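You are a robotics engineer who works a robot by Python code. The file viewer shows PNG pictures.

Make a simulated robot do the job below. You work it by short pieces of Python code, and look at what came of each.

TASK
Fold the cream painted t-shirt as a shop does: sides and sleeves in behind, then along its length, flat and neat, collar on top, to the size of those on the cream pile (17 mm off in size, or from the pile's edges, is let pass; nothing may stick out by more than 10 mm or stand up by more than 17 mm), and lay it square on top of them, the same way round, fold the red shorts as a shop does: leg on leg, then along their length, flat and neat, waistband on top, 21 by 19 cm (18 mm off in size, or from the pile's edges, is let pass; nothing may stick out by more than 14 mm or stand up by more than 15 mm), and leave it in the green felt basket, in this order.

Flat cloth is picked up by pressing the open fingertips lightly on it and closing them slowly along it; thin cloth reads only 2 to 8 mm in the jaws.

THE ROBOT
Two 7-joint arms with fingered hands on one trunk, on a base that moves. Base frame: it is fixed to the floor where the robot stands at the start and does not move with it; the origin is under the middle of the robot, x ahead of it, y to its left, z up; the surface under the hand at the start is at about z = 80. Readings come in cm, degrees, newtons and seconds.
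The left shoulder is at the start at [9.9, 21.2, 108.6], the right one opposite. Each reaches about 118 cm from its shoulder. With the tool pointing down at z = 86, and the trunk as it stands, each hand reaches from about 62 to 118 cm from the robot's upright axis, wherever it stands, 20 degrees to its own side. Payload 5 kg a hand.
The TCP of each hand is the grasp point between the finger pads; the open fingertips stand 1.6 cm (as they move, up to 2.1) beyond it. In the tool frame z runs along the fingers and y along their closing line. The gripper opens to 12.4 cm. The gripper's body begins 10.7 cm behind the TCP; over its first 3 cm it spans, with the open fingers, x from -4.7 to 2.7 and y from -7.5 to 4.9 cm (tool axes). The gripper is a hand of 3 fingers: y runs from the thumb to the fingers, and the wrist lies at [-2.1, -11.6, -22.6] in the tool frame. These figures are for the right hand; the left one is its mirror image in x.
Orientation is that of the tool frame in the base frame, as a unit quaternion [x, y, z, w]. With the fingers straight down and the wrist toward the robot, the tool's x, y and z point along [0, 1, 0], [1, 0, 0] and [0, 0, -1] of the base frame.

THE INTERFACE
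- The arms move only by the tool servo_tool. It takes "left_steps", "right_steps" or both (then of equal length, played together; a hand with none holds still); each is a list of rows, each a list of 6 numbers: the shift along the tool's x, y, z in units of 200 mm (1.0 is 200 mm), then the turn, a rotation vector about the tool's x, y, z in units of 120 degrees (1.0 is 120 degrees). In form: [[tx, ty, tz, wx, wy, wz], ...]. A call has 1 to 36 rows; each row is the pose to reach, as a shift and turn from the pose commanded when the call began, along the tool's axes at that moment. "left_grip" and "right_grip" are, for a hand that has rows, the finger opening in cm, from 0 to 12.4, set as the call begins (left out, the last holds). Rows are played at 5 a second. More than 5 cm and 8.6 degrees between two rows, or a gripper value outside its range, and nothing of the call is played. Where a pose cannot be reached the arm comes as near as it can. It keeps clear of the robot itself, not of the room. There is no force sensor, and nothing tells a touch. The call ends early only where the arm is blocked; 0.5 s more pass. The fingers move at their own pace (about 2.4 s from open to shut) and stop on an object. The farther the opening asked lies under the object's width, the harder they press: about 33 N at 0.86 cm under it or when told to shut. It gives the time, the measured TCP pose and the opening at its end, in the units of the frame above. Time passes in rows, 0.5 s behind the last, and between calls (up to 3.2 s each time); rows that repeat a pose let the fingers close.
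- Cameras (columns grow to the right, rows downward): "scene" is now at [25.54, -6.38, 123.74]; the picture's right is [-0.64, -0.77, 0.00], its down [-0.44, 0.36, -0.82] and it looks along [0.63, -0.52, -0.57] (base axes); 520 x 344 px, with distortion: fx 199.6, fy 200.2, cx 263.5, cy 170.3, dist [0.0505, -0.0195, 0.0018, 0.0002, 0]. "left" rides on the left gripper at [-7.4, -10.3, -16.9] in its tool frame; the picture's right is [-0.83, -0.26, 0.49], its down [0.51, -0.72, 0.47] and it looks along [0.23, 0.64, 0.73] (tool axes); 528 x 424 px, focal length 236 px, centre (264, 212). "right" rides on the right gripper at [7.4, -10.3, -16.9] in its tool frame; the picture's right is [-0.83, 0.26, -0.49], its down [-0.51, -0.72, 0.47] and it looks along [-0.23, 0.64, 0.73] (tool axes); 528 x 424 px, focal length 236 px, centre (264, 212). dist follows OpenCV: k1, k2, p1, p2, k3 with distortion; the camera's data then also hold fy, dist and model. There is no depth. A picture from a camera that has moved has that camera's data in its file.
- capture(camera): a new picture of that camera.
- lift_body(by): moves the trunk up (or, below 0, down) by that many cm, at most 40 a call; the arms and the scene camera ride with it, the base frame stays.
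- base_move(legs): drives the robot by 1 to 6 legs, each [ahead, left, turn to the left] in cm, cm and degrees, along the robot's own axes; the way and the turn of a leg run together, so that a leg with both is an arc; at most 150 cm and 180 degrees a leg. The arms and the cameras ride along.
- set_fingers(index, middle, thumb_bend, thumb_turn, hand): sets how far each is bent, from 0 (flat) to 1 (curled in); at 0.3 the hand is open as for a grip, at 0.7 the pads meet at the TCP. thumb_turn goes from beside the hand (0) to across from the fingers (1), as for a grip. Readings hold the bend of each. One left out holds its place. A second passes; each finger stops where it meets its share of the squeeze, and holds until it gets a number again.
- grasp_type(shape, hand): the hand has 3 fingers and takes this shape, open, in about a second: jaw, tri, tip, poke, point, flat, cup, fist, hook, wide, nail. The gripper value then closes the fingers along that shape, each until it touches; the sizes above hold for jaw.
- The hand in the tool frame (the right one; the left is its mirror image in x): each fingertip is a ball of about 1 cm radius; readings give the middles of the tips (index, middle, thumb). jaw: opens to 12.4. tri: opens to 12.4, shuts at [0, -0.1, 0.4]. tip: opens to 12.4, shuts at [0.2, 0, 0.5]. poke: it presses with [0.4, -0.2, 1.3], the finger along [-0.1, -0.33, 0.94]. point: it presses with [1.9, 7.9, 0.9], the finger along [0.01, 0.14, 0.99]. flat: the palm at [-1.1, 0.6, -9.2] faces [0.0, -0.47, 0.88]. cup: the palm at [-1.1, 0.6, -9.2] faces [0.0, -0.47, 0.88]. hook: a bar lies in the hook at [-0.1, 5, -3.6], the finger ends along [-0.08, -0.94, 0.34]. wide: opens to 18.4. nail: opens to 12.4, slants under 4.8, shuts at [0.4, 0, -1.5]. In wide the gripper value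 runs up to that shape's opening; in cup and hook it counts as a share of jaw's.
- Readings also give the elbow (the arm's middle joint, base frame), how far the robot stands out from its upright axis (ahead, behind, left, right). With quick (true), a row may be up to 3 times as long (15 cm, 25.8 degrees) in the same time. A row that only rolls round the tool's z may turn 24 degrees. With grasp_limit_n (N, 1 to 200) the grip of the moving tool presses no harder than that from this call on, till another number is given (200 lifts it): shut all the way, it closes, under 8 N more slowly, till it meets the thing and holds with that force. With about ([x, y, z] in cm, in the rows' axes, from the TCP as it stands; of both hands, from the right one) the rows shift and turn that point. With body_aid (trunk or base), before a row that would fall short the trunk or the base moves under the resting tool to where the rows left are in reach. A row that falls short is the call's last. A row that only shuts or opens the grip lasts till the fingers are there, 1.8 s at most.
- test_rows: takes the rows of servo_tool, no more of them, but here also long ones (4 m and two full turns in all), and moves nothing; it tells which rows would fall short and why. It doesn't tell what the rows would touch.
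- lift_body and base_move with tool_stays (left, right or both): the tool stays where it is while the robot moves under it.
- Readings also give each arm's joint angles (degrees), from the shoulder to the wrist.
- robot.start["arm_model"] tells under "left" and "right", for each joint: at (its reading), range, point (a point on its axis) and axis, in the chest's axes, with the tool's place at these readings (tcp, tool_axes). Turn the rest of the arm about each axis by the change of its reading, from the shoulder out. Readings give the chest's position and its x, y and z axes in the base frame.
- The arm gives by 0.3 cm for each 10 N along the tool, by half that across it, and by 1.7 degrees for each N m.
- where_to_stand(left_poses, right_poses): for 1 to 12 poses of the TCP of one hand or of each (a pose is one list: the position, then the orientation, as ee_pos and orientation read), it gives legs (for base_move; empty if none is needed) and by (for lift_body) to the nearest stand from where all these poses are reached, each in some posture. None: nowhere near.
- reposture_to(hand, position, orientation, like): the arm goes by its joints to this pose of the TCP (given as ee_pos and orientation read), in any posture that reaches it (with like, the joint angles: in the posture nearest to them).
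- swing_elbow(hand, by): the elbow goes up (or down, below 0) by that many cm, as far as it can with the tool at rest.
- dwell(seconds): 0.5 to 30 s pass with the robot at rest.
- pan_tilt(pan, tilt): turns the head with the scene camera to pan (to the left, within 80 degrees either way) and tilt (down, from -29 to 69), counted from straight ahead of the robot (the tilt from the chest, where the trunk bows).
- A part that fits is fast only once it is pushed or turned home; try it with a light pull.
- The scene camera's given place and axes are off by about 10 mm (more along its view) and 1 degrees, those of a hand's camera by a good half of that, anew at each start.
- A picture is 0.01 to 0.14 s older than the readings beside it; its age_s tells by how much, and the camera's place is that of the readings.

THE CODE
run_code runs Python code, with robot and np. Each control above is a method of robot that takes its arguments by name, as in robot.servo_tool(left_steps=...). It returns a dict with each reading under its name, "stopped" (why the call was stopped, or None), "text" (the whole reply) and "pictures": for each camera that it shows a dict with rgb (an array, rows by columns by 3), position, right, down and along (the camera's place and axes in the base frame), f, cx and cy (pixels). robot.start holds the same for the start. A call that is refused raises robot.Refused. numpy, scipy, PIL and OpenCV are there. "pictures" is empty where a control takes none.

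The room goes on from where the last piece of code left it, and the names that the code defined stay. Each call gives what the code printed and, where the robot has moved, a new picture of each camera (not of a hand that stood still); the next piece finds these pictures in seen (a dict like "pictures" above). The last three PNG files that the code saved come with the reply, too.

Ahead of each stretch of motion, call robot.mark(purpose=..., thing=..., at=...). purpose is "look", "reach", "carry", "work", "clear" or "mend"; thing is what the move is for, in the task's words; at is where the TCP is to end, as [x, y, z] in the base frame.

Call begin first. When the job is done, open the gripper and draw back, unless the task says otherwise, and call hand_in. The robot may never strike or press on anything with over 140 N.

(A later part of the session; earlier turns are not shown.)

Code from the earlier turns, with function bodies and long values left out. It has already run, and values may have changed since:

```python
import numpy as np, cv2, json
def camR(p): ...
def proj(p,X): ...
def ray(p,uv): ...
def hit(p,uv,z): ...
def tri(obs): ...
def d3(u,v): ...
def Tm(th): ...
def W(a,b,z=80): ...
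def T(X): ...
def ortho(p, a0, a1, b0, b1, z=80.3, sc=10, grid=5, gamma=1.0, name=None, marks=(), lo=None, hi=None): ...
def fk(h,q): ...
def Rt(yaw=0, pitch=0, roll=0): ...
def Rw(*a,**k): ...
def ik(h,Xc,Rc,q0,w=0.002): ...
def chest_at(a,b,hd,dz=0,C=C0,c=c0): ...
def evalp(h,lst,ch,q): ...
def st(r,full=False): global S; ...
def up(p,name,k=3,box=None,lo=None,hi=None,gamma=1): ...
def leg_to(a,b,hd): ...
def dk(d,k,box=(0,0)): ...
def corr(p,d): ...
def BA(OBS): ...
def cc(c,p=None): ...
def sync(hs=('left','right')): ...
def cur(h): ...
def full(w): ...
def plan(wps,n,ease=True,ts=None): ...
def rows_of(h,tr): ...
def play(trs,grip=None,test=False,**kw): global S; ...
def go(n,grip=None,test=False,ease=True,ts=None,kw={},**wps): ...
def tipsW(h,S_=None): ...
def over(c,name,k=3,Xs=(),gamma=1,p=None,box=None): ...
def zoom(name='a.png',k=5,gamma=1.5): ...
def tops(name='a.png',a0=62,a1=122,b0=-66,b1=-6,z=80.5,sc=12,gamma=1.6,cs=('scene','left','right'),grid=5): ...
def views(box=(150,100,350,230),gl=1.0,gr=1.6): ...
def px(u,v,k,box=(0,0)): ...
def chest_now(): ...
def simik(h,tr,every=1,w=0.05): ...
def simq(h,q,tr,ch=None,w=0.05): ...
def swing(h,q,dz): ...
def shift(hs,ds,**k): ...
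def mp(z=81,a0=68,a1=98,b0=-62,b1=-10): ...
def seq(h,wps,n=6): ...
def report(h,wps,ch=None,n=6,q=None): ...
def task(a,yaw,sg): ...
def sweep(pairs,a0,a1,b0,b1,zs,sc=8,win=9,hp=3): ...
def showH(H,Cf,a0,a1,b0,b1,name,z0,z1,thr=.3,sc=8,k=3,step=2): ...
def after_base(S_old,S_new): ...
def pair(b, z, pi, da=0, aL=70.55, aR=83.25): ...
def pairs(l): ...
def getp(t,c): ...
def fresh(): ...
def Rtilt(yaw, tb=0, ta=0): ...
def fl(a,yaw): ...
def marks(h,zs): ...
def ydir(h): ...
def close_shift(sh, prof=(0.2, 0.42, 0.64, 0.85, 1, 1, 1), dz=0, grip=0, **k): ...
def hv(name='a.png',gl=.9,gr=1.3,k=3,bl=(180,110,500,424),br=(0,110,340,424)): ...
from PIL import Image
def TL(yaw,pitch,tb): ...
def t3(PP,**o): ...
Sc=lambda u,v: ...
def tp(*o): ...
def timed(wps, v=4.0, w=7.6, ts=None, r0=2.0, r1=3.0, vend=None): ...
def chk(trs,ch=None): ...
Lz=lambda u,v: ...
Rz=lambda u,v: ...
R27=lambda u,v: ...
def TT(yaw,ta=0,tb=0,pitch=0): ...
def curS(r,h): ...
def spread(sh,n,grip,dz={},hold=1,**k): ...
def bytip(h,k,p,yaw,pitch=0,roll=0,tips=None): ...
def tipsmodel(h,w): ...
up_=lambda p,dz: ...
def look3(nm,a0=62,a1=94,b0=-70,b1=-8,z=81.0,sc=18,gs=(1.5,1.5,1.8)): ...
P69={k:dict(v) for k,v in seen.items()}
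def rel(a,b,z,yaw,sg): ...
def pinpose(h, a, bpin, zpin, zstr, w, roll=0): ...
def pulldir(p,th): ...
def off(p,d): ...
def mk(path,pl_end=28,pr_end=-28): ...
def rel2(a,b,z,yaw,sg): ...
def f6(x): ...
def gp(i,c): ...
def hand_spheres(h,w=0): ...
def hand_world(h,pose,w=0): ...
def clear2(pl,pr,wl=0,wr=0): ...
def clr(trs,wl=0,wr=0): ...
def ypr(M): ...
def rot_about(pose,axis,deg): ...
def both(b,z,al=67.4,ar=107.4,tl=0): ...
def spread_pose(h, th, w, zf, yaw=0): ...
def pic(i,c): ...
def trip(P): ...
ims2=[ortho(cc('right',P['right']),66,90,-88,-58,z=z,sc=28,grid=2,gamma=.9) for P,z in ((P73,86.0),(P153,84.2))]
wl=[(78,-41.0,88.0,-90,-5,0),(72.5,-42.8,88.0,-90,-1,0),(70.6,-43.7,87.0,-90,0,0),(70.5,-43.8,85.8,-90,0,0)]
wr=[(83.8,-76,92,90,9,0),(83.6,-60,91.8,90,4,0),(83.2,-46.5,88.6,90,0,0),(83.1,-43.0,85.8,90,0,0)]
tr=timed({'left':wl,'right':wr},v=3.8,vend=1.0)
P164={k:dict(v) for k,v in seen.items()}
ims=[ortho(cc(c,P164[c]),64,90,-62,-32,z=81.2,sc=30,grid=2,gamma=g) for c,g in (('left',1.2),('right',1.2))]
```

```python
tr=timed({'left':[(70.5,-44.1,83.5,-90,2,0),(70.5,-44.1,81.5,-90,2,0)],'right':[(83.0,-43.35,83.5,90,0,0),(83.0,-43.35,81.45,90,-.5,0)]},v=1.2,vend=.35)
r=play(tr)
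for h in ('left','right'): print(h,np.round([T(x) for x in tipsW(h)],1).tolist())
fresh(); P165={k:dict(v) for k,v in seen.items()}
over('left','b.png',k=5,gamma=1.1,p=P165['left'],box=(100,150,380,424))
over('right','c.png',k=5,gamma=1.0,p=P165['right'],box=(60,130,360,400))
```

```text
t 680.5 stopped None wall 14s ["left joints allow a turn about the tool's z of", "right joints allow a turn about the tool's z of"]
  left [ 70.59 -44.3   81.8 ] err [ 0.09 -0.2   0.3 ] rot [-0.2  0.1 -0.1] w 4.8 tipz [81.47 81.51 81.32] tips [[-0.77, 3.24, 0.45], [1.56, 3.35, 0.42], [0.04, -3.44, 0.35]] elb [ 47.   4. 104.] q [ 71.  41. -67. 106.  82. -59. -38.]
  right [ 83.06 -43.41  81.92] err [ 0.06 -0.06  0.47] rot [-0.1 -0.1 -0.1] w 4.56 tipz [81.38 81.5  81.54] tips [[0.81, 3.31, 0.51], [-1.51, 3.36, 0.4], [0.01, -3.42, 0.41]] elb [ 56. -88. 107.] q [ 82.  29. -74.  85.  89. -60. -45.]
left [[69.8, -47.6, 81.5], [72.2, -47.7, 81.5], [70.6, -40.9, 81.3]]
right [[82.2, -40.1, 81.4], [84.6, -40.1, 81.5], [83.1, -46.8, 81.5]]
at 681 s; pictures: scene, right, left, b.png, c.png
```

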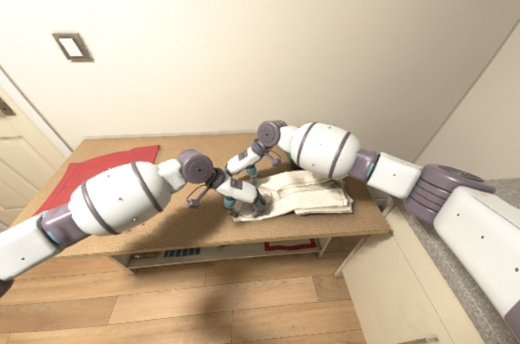

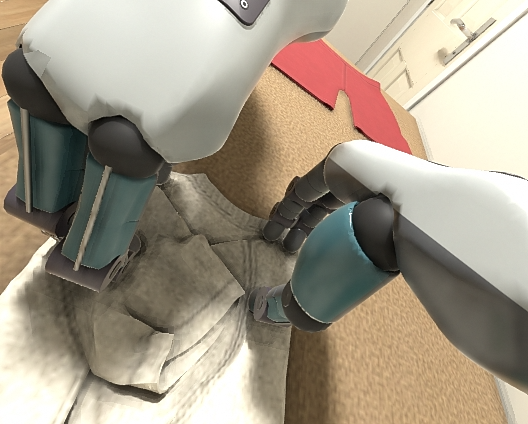

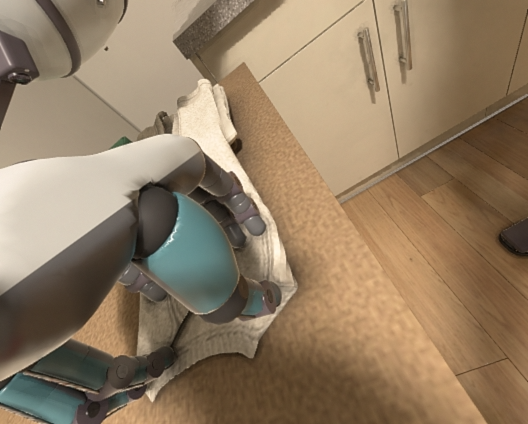

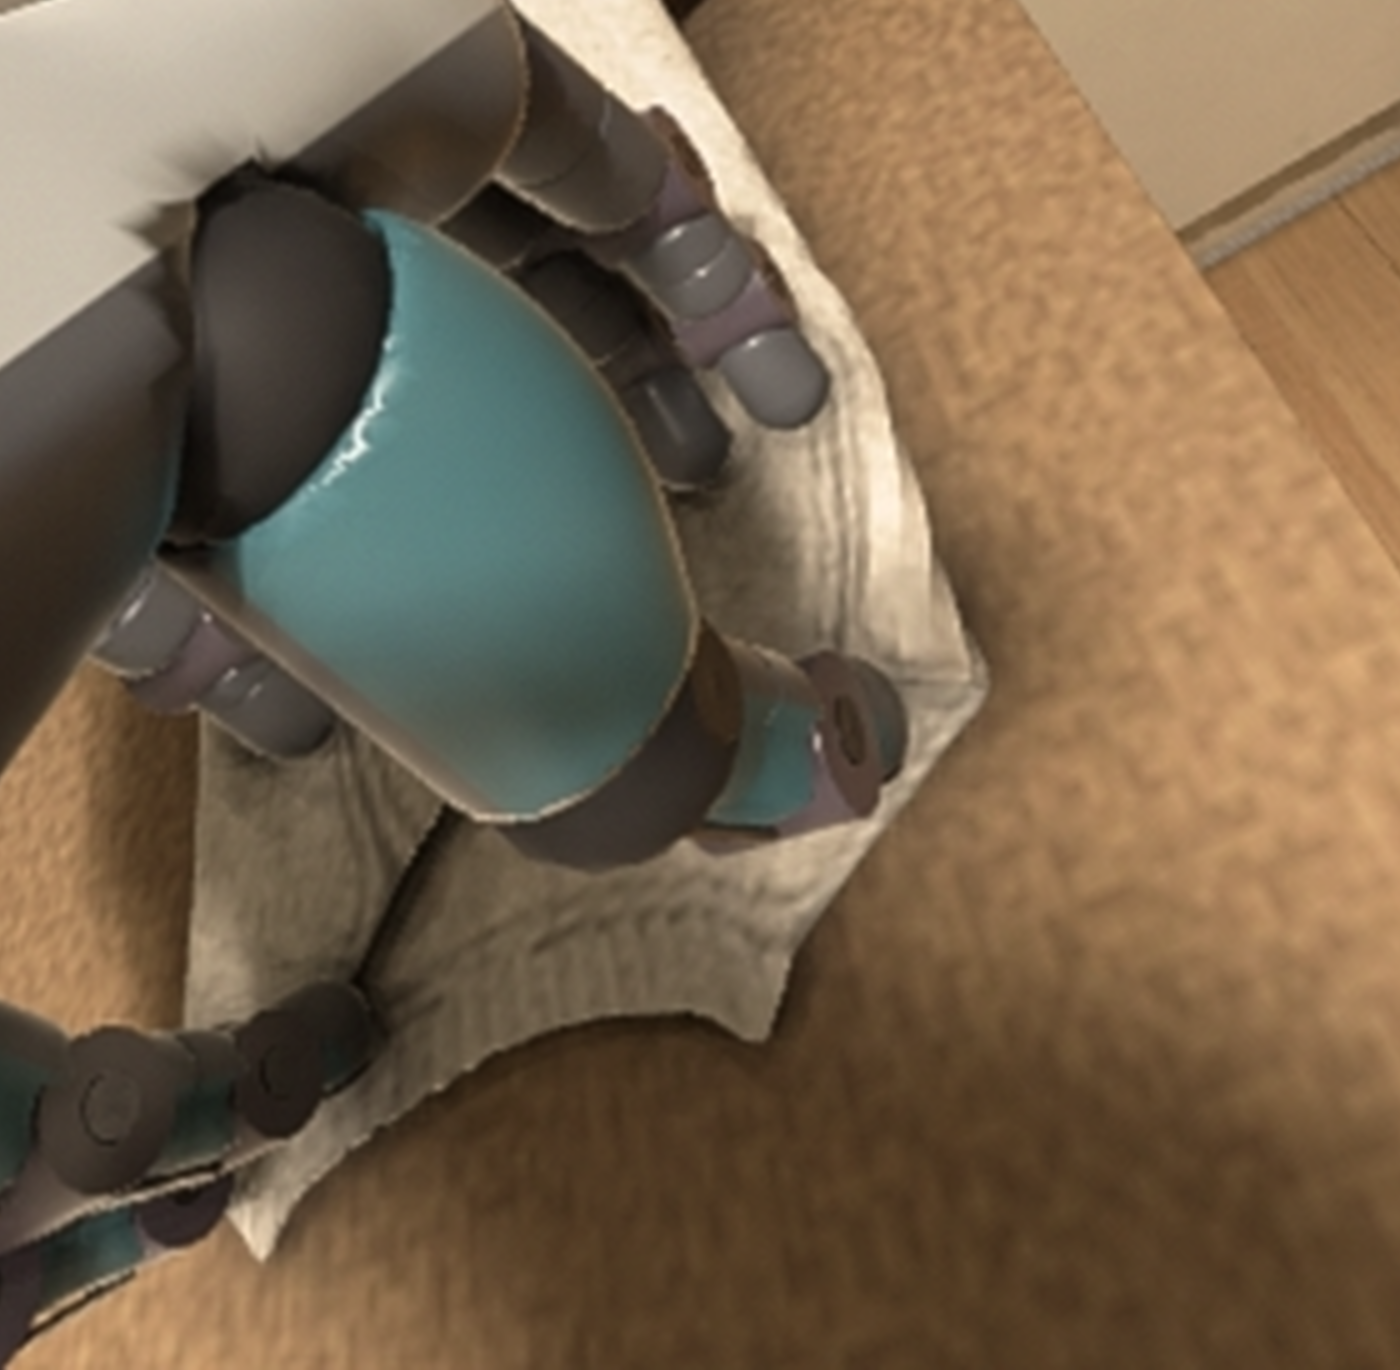

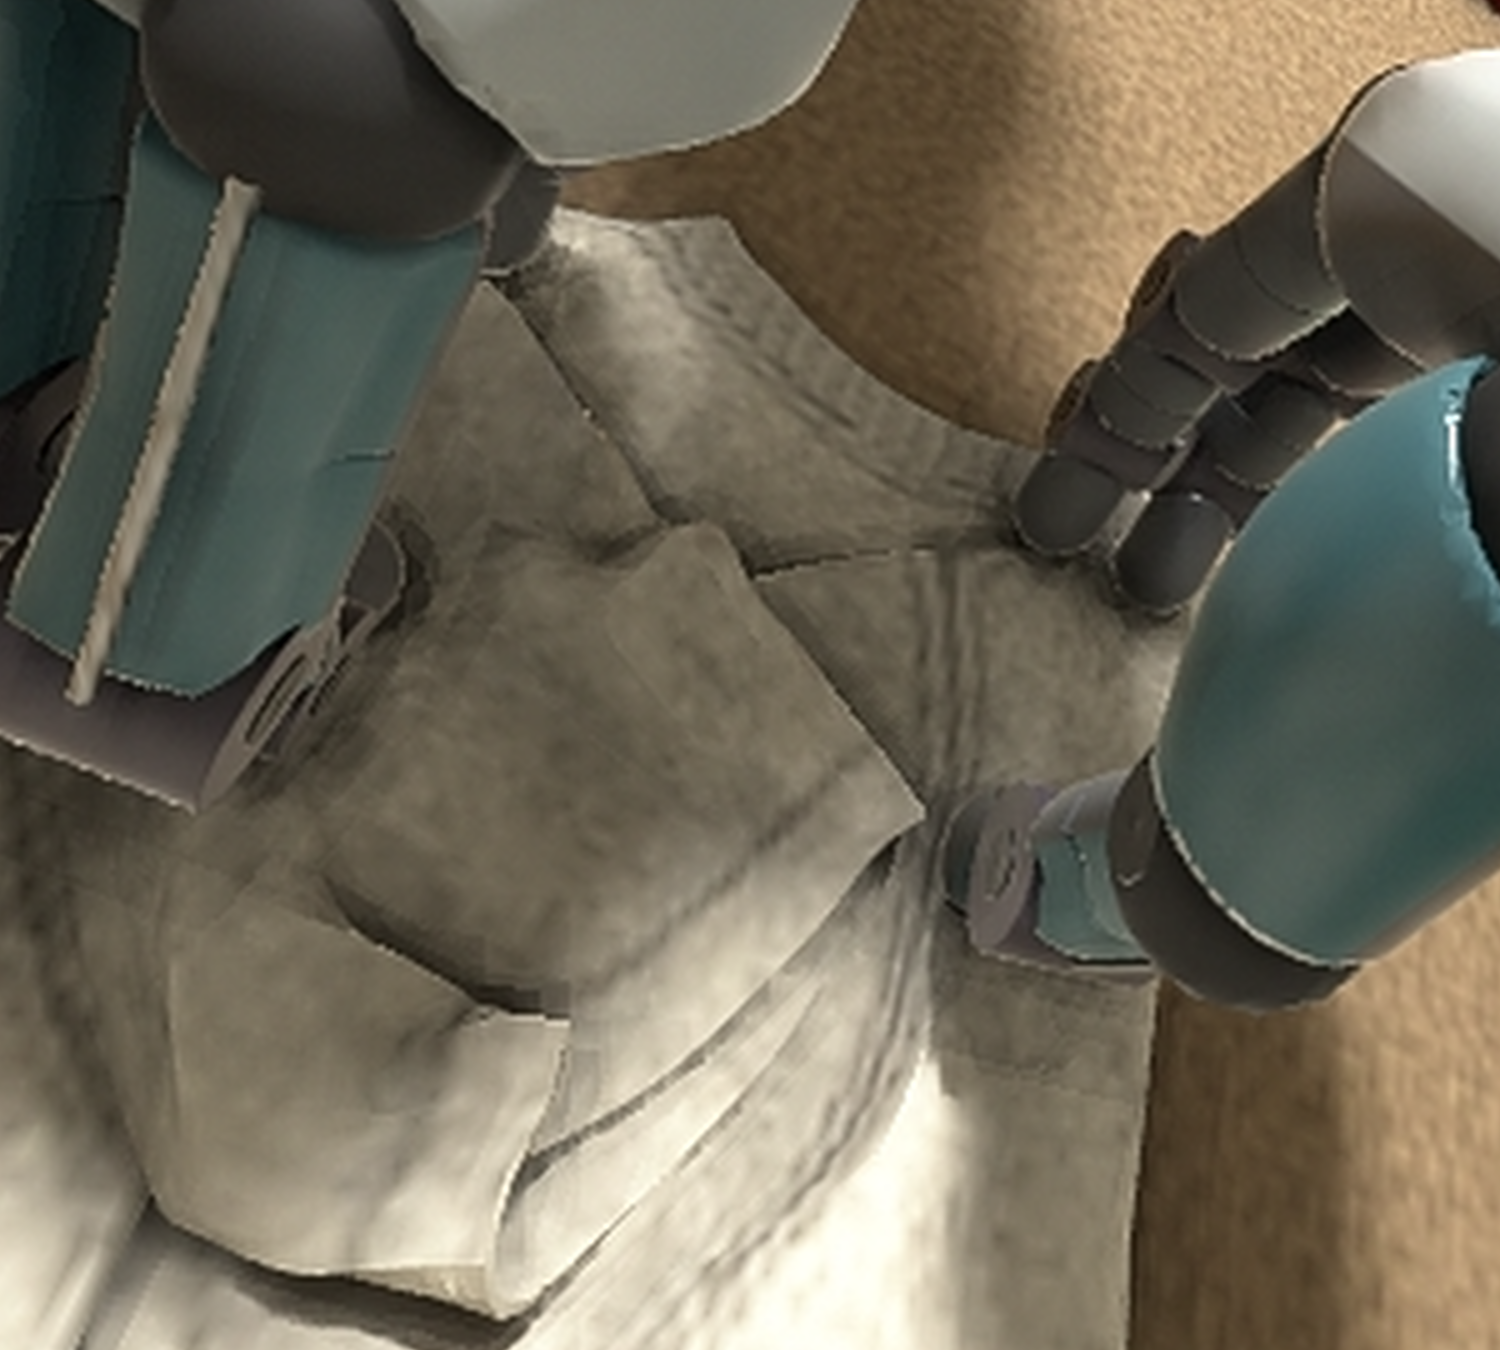

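```python
r=close_shift({'left':2.3,'right':-2.3},dz=0.2,grasp_limit_n=18)
fresh(); P166={k:dict(v) for k,v in seen.items()}
over('left','b.png',k=5,gamma=1.1,p=P166['left'],box=(100,150,380,424))
over('right','c.png',k=5,gamma=1.0,p=P166['right'],box=(60,130,360,400))
print(cur('left'),cur('right'))
```

```text
t 682.4 stopped None wall 27s ["left joints allow a turn about the tool's z of", "right joints allow a turn about the tool's z of"]
  left [ 70.63 -46.5   81.97] err [ 0.13 -0.1   0.27] rot [-0.3  0.1 -0.1] w 0.02 tipz [81.41 81.39 81.37] tips [[-0.77, 0.86, 0.59], [1.55, 1.02, 0.63], [0.15, -1.69, 0.53]] elb [ 48.   3. 104.] q [ 72.  39. -68. 106.  80. -59. -36.]
  right [ 82.93 -45.74  81.88] err [-0.07 -0.09  0.23] rot [-0.2 -0.1 -0.1] w 1.1 tipz [81.29 81.32 81.54] tips [[0.91, 1.09, 0.58], [-1.55, 3.08, 0.54], [-0.06, -1.43, 0.35]] elb [ 55. -89. 107.] q [ 82.  31. -73.  86.  90. -61. -46.]
[ 70.5       -46.3985989  81.7       -90.          2.          0.       ] [ 83.         -45.64991242  81.65        90.          -0.5
   0.        ]
at 683 s; pictures: scene, right, left, b.png, c.png
```

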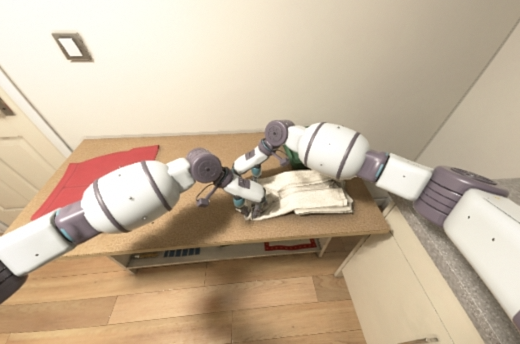

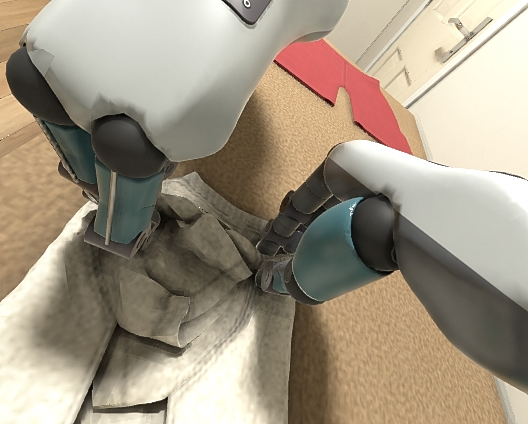

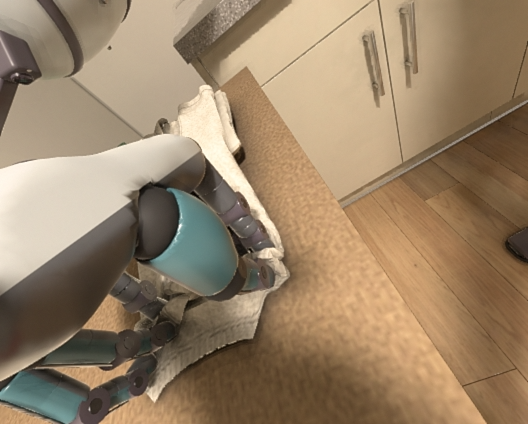

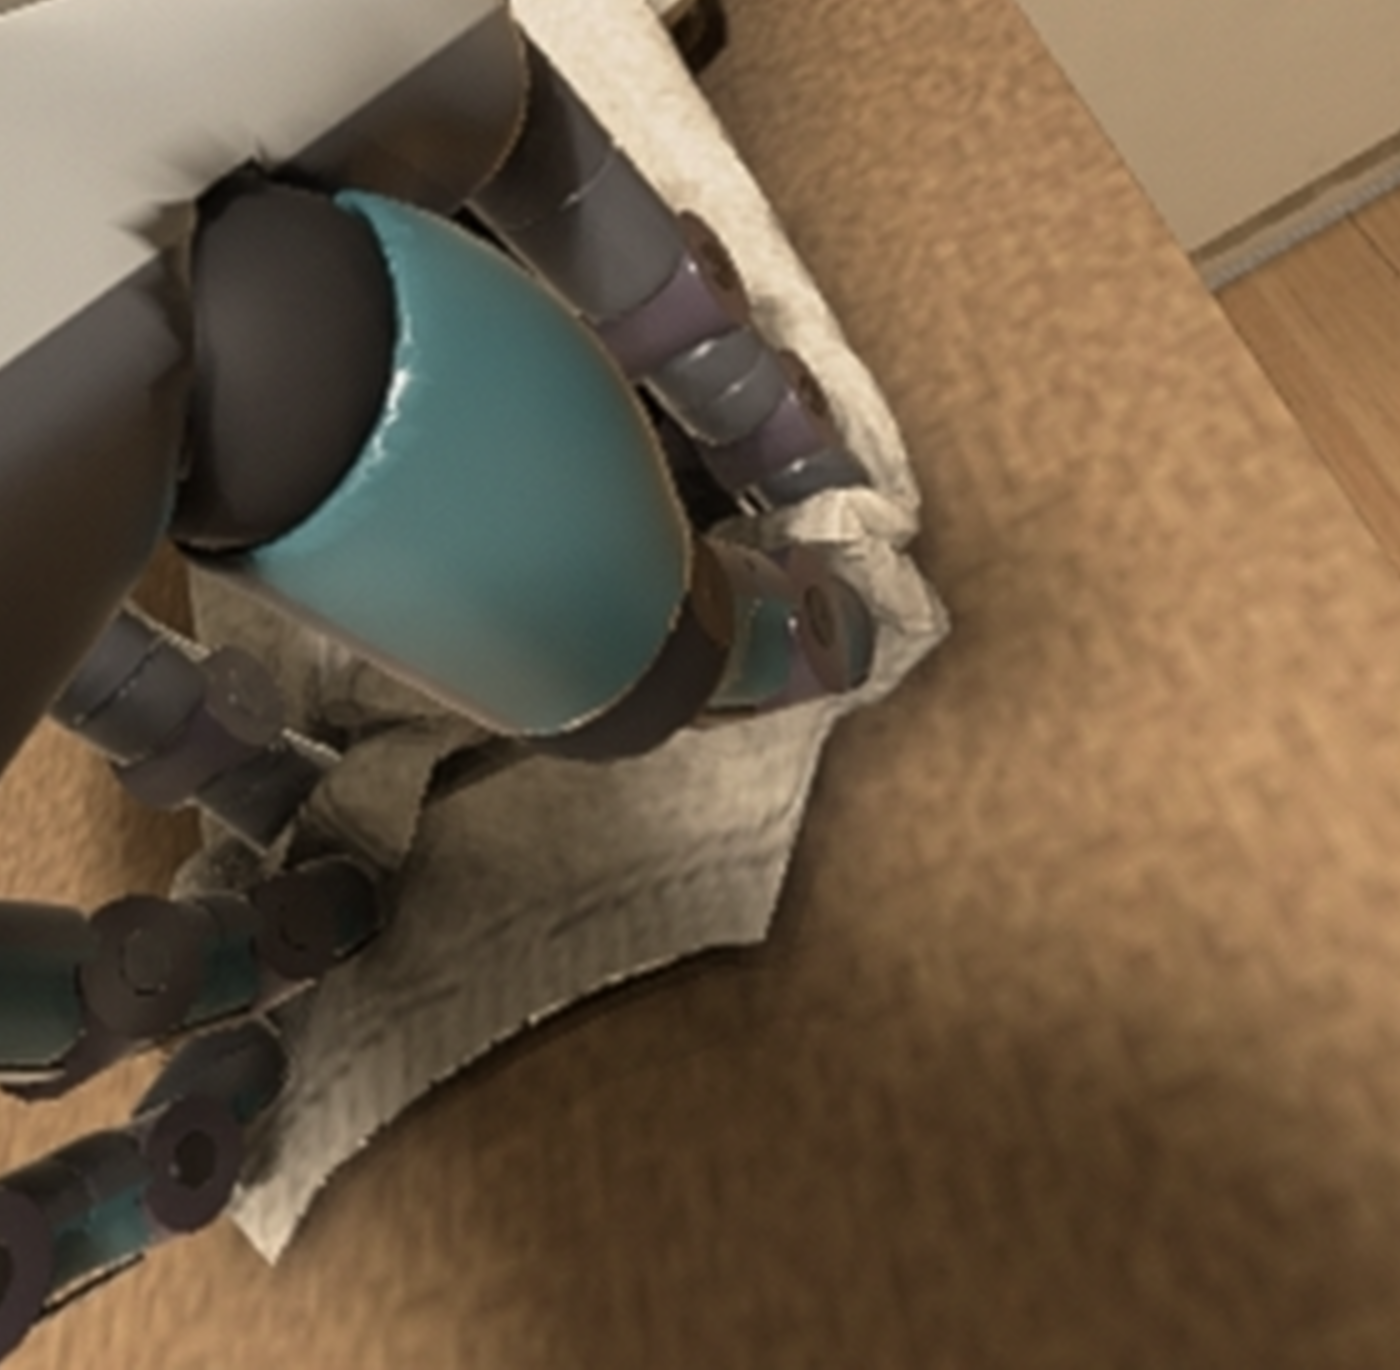

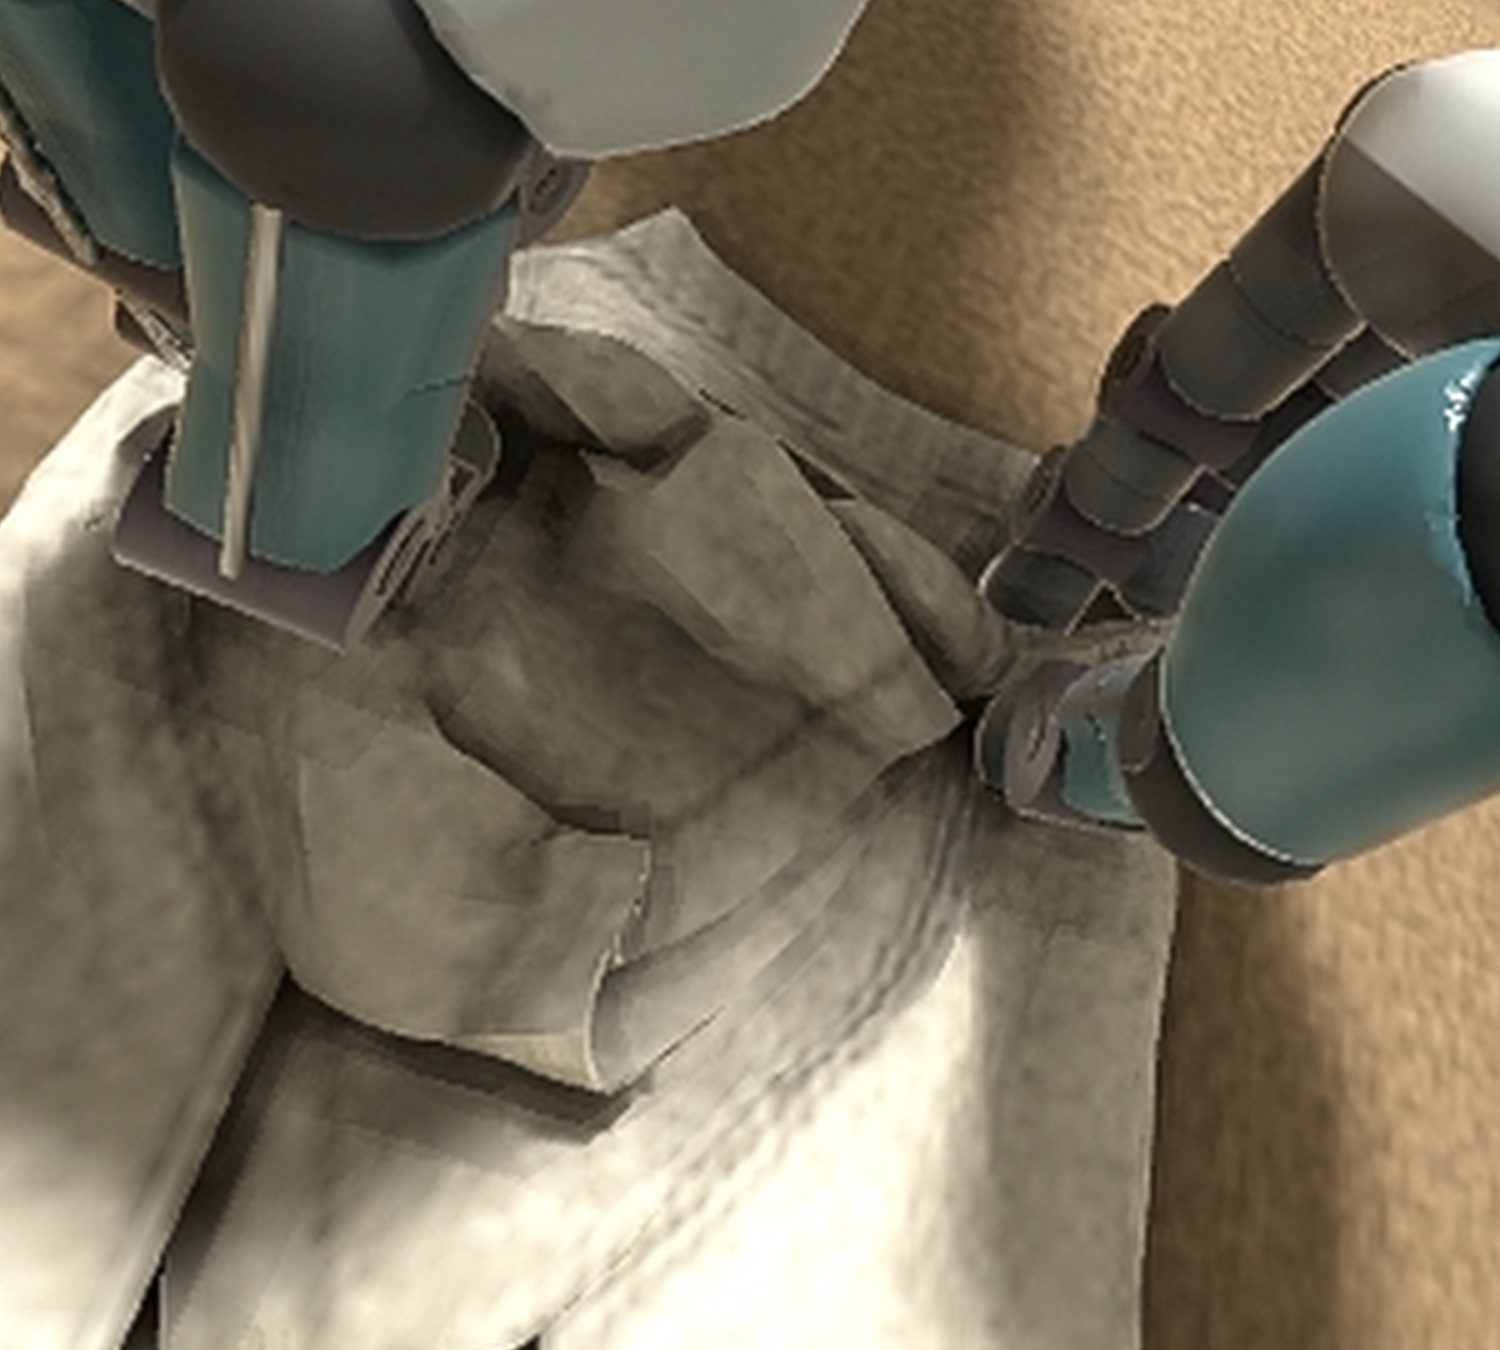

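```python
robot.mark(purpose="work",thing="cream painted t-shirt",at=[float(x) for x in W(70.7,-75.1,88.3)])
tr=timed({'left':[(70.5,-46.6,83.6,-90,1,0),(70.55,-48.3,88.0,-90,-3,0)],'right':[(83.0,-45.9,83.6,90,0,0),(83.05,-47.8,88.0,90,4,0)]},v=1.2,r0=2,r1=1.5)
r=play(tr)
fresh(); P167={k:dict(v) for k,v in seen.items()}
over('left','b.png',k=3,gamma=1.1,p=P167['left'])
over('right','c.png',k=3,gamma=1.0,p=P167['right'])
over('scene','a.png',k=9,gamma=1.2,p=P167['scene'],box=(200,140,385,235))
```

```text
t 684.8 stopped None wall 55s ["left joints allow a turn about the tool's z of", "right joints allow a turn about the tool's z of"]
  left [ 70.7  -48.5   87.93] err [ 0.15 -0.2  -0.07] rot [-0.1  0.1  0.2] w 0.02 tipz [87.46 87.41 87.49] tips [[-1.01, 0.41, 0.45], [1.57, 0.85, 0.48], [0.15, -1.69, 0.53]] elb [ 51.   1. 106.] q [ 78.  36. -68. 109.  78. -67. -27.]
  right [ 83.14 -48.    88.07] err [ 0.09 -0.2   0.07] rot [ 0.1 -0.1 -0.1] w 0.53 tipz [87.59 88.01 87.71] tips [[0.79, 0.99, 0.55], [-1.49, 1.98, 0.2], [-0.3, -0.72, 0.31]] elb [ 54. -92. 109.] q [ 83.  35. -69.  89.  95. -62. -48.]
at 685 s; pictures: scene, right, left, b.png, c.png, a.png
```

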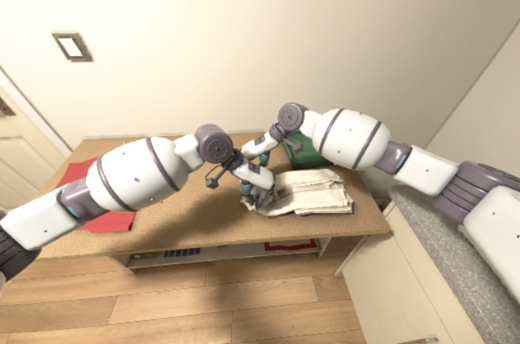

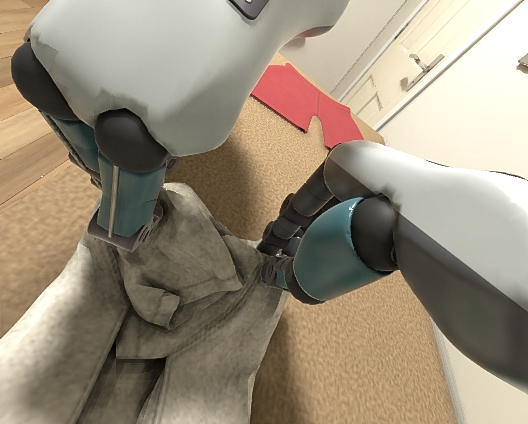

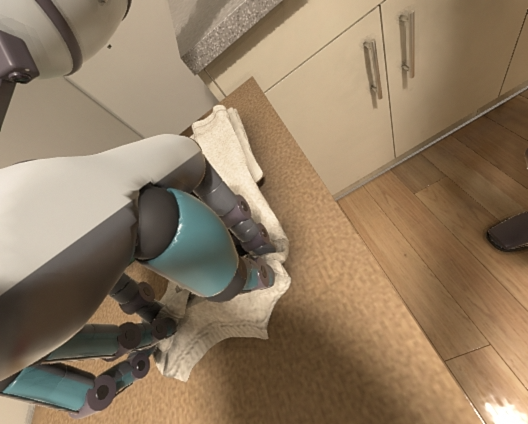

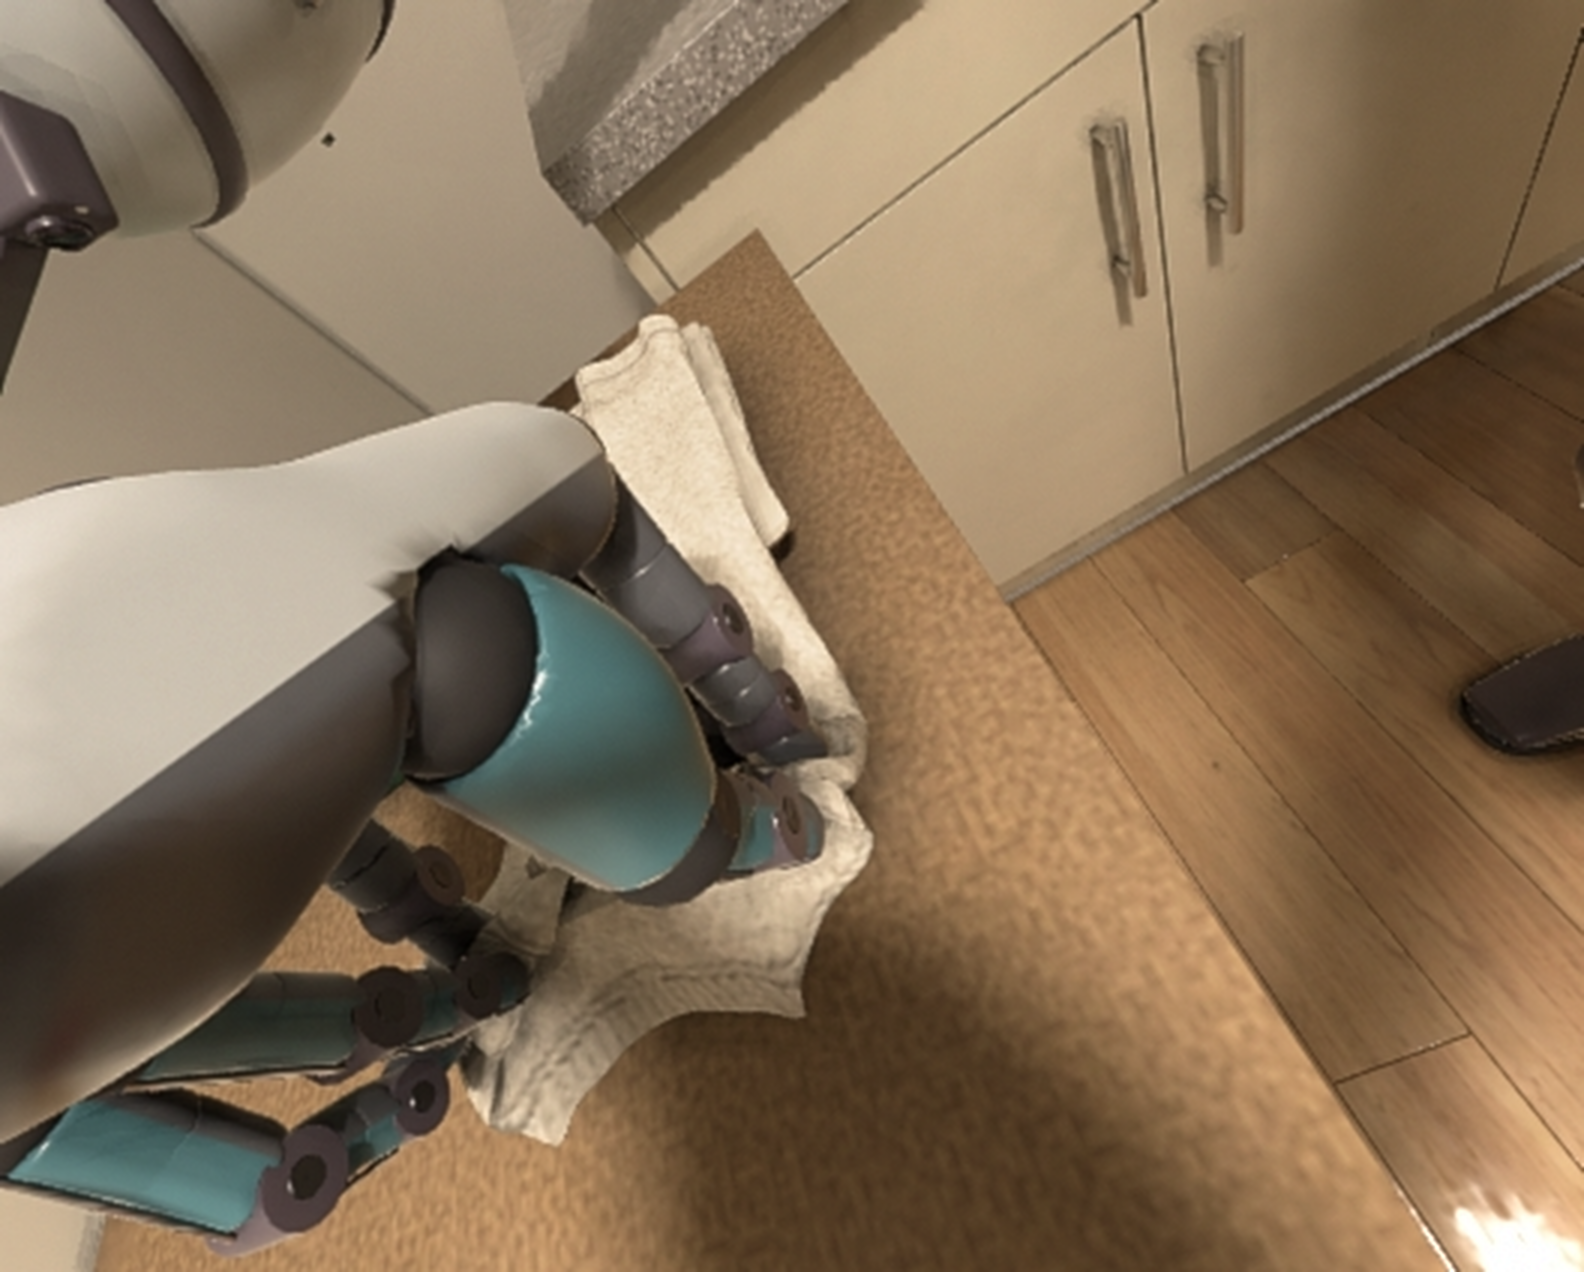

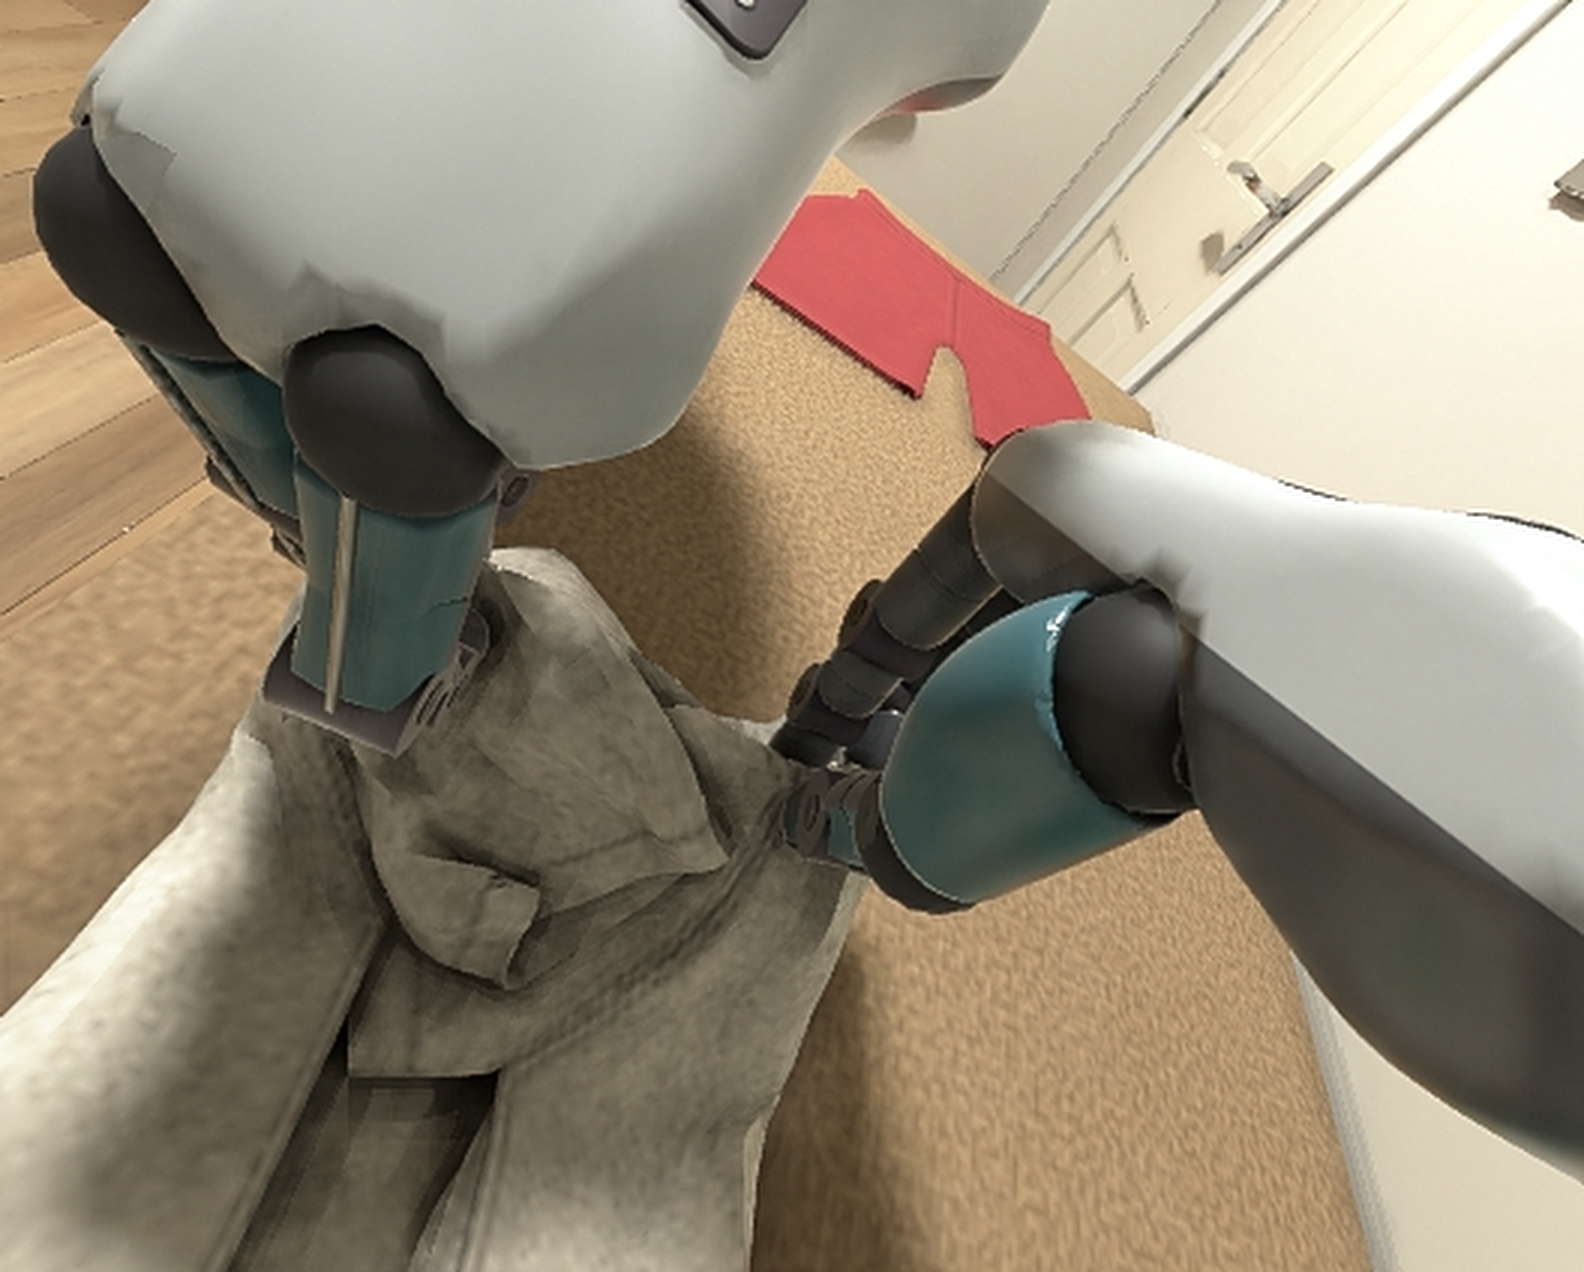

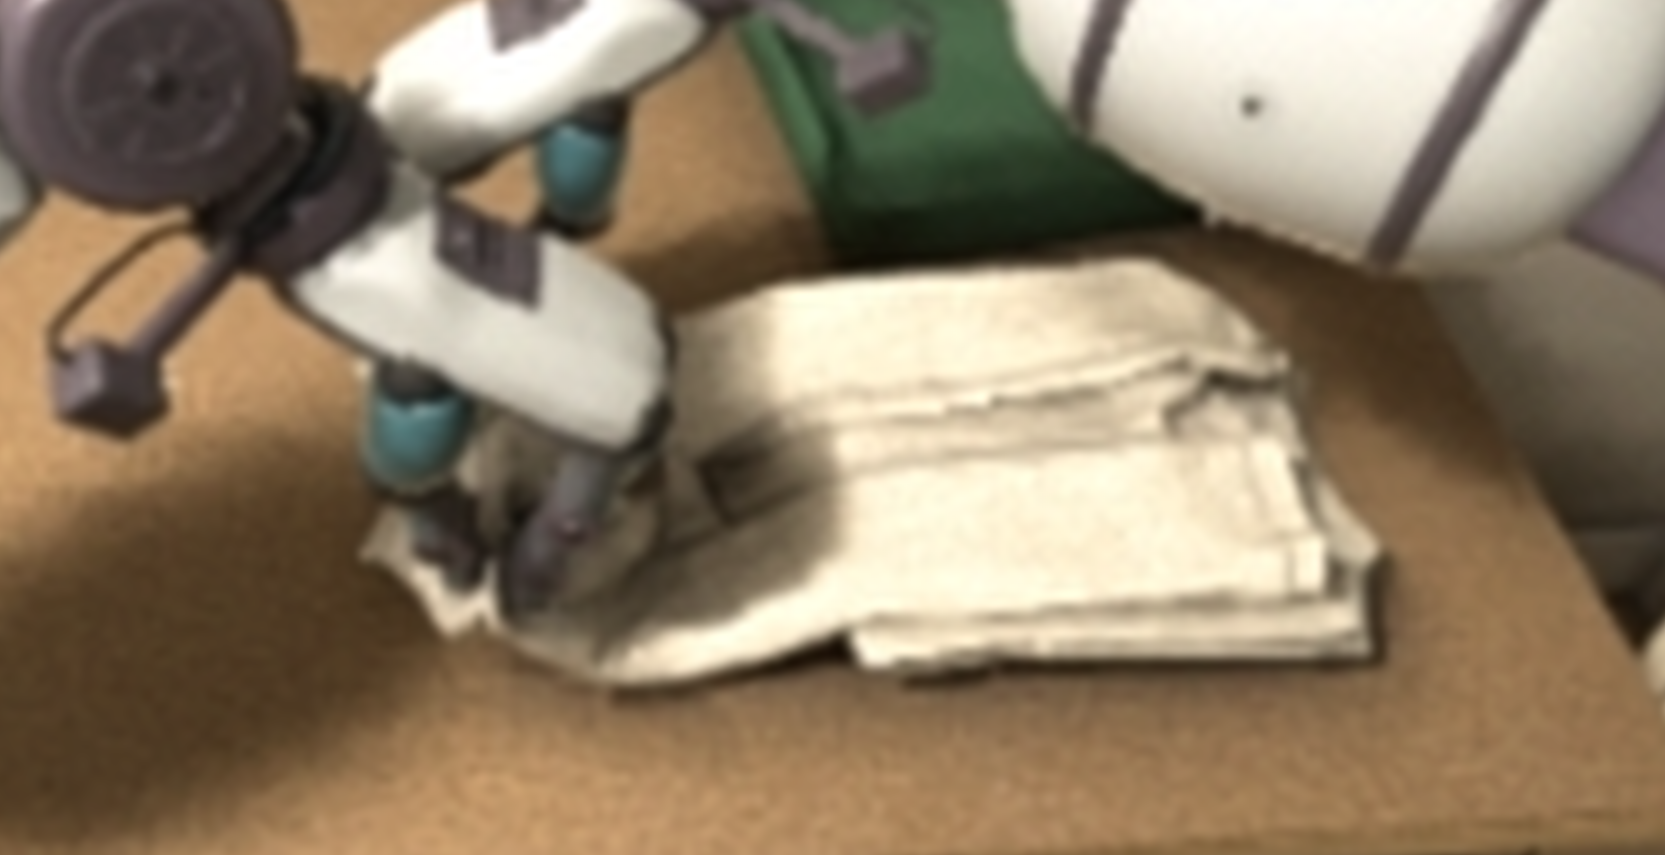

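```python
wl=[(70.55,-51.5,92.2,-90,-7,0),(70.6,-56,95.6,-90,-11,0),(70.6,-61.2,97.2,-90,-16,0)]
wr=[(83.1,-51.0,92.2,90,8,0),(83.1,-55.6,95.6,90,12,0),(83.1,-60.9,97.2,90,17,0)]
tr=timed({'left':wl,'right':wr},v=1.7,r0=1.5,r1=1.5)
chk(tr); clr(tr)
r=play(tr)
fresh(); P168={k:dict(v) for k,v in seen.items()}
over('left','b.png',k=3,gamma=1.1,p=P168['left'])
over('right','c.png',k=3,gamma=1.0,p=P168['right'])
over('scene','a.png',k=9,gamma=1.2,p=P168['scene'],box=(220,120,385,235))
```

```text
left 12 rows; maxstep 2.0 |q6|min 68.0 err 0.0 marg 32.0 end [ 92.  17. -73. 102.  76. -83. -10.] elb [ 62. -14. 113.]
right 12 rows; maxstep 2.0 |q6|min 62.0 err 0.0 marg 48.0 end [ 79.  48. -57.  91. 114. -67. -62.] elb [  47. -101.  111.]
hand clearance 4.7
t 688.0 stopped None wall 77s ["left joints allow a turn about the tool's z of", "right joints allow a turn about the tool's z of"]
  left [ 70.64 -61.15  97.12] err [ 0.04  0.05 -0.08] rot [0.  0.2 0. ] w 0.02 tipz [96.57 96.4  97.08] tips [[-1.01, 0.41, 0.45], [1.46, 0.7, 0.55], [0.15, -1.69, 0.53]] elb [ 62. -14. 113.] q [ 92.  17. -73. 102.  75. -83. -10.]
  right [ 83.16 -60.78  97.21] err [0.06 0.12 0.01] rot [ 0.2 -0.1  0.2] w 0.53 tipz [96.9  97.59 96.75] tips [[0.82, 1.06, 0.64], [-1.49, 1.98, 0.2], [-0.29, -0.74, 0.26]] elb [  47. -101.  111.] q [ 80.  48. -57.  90. 114. -67. -62.]
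at 688 s; pictures: scene, right, left, b.png, c.png, a.png
```

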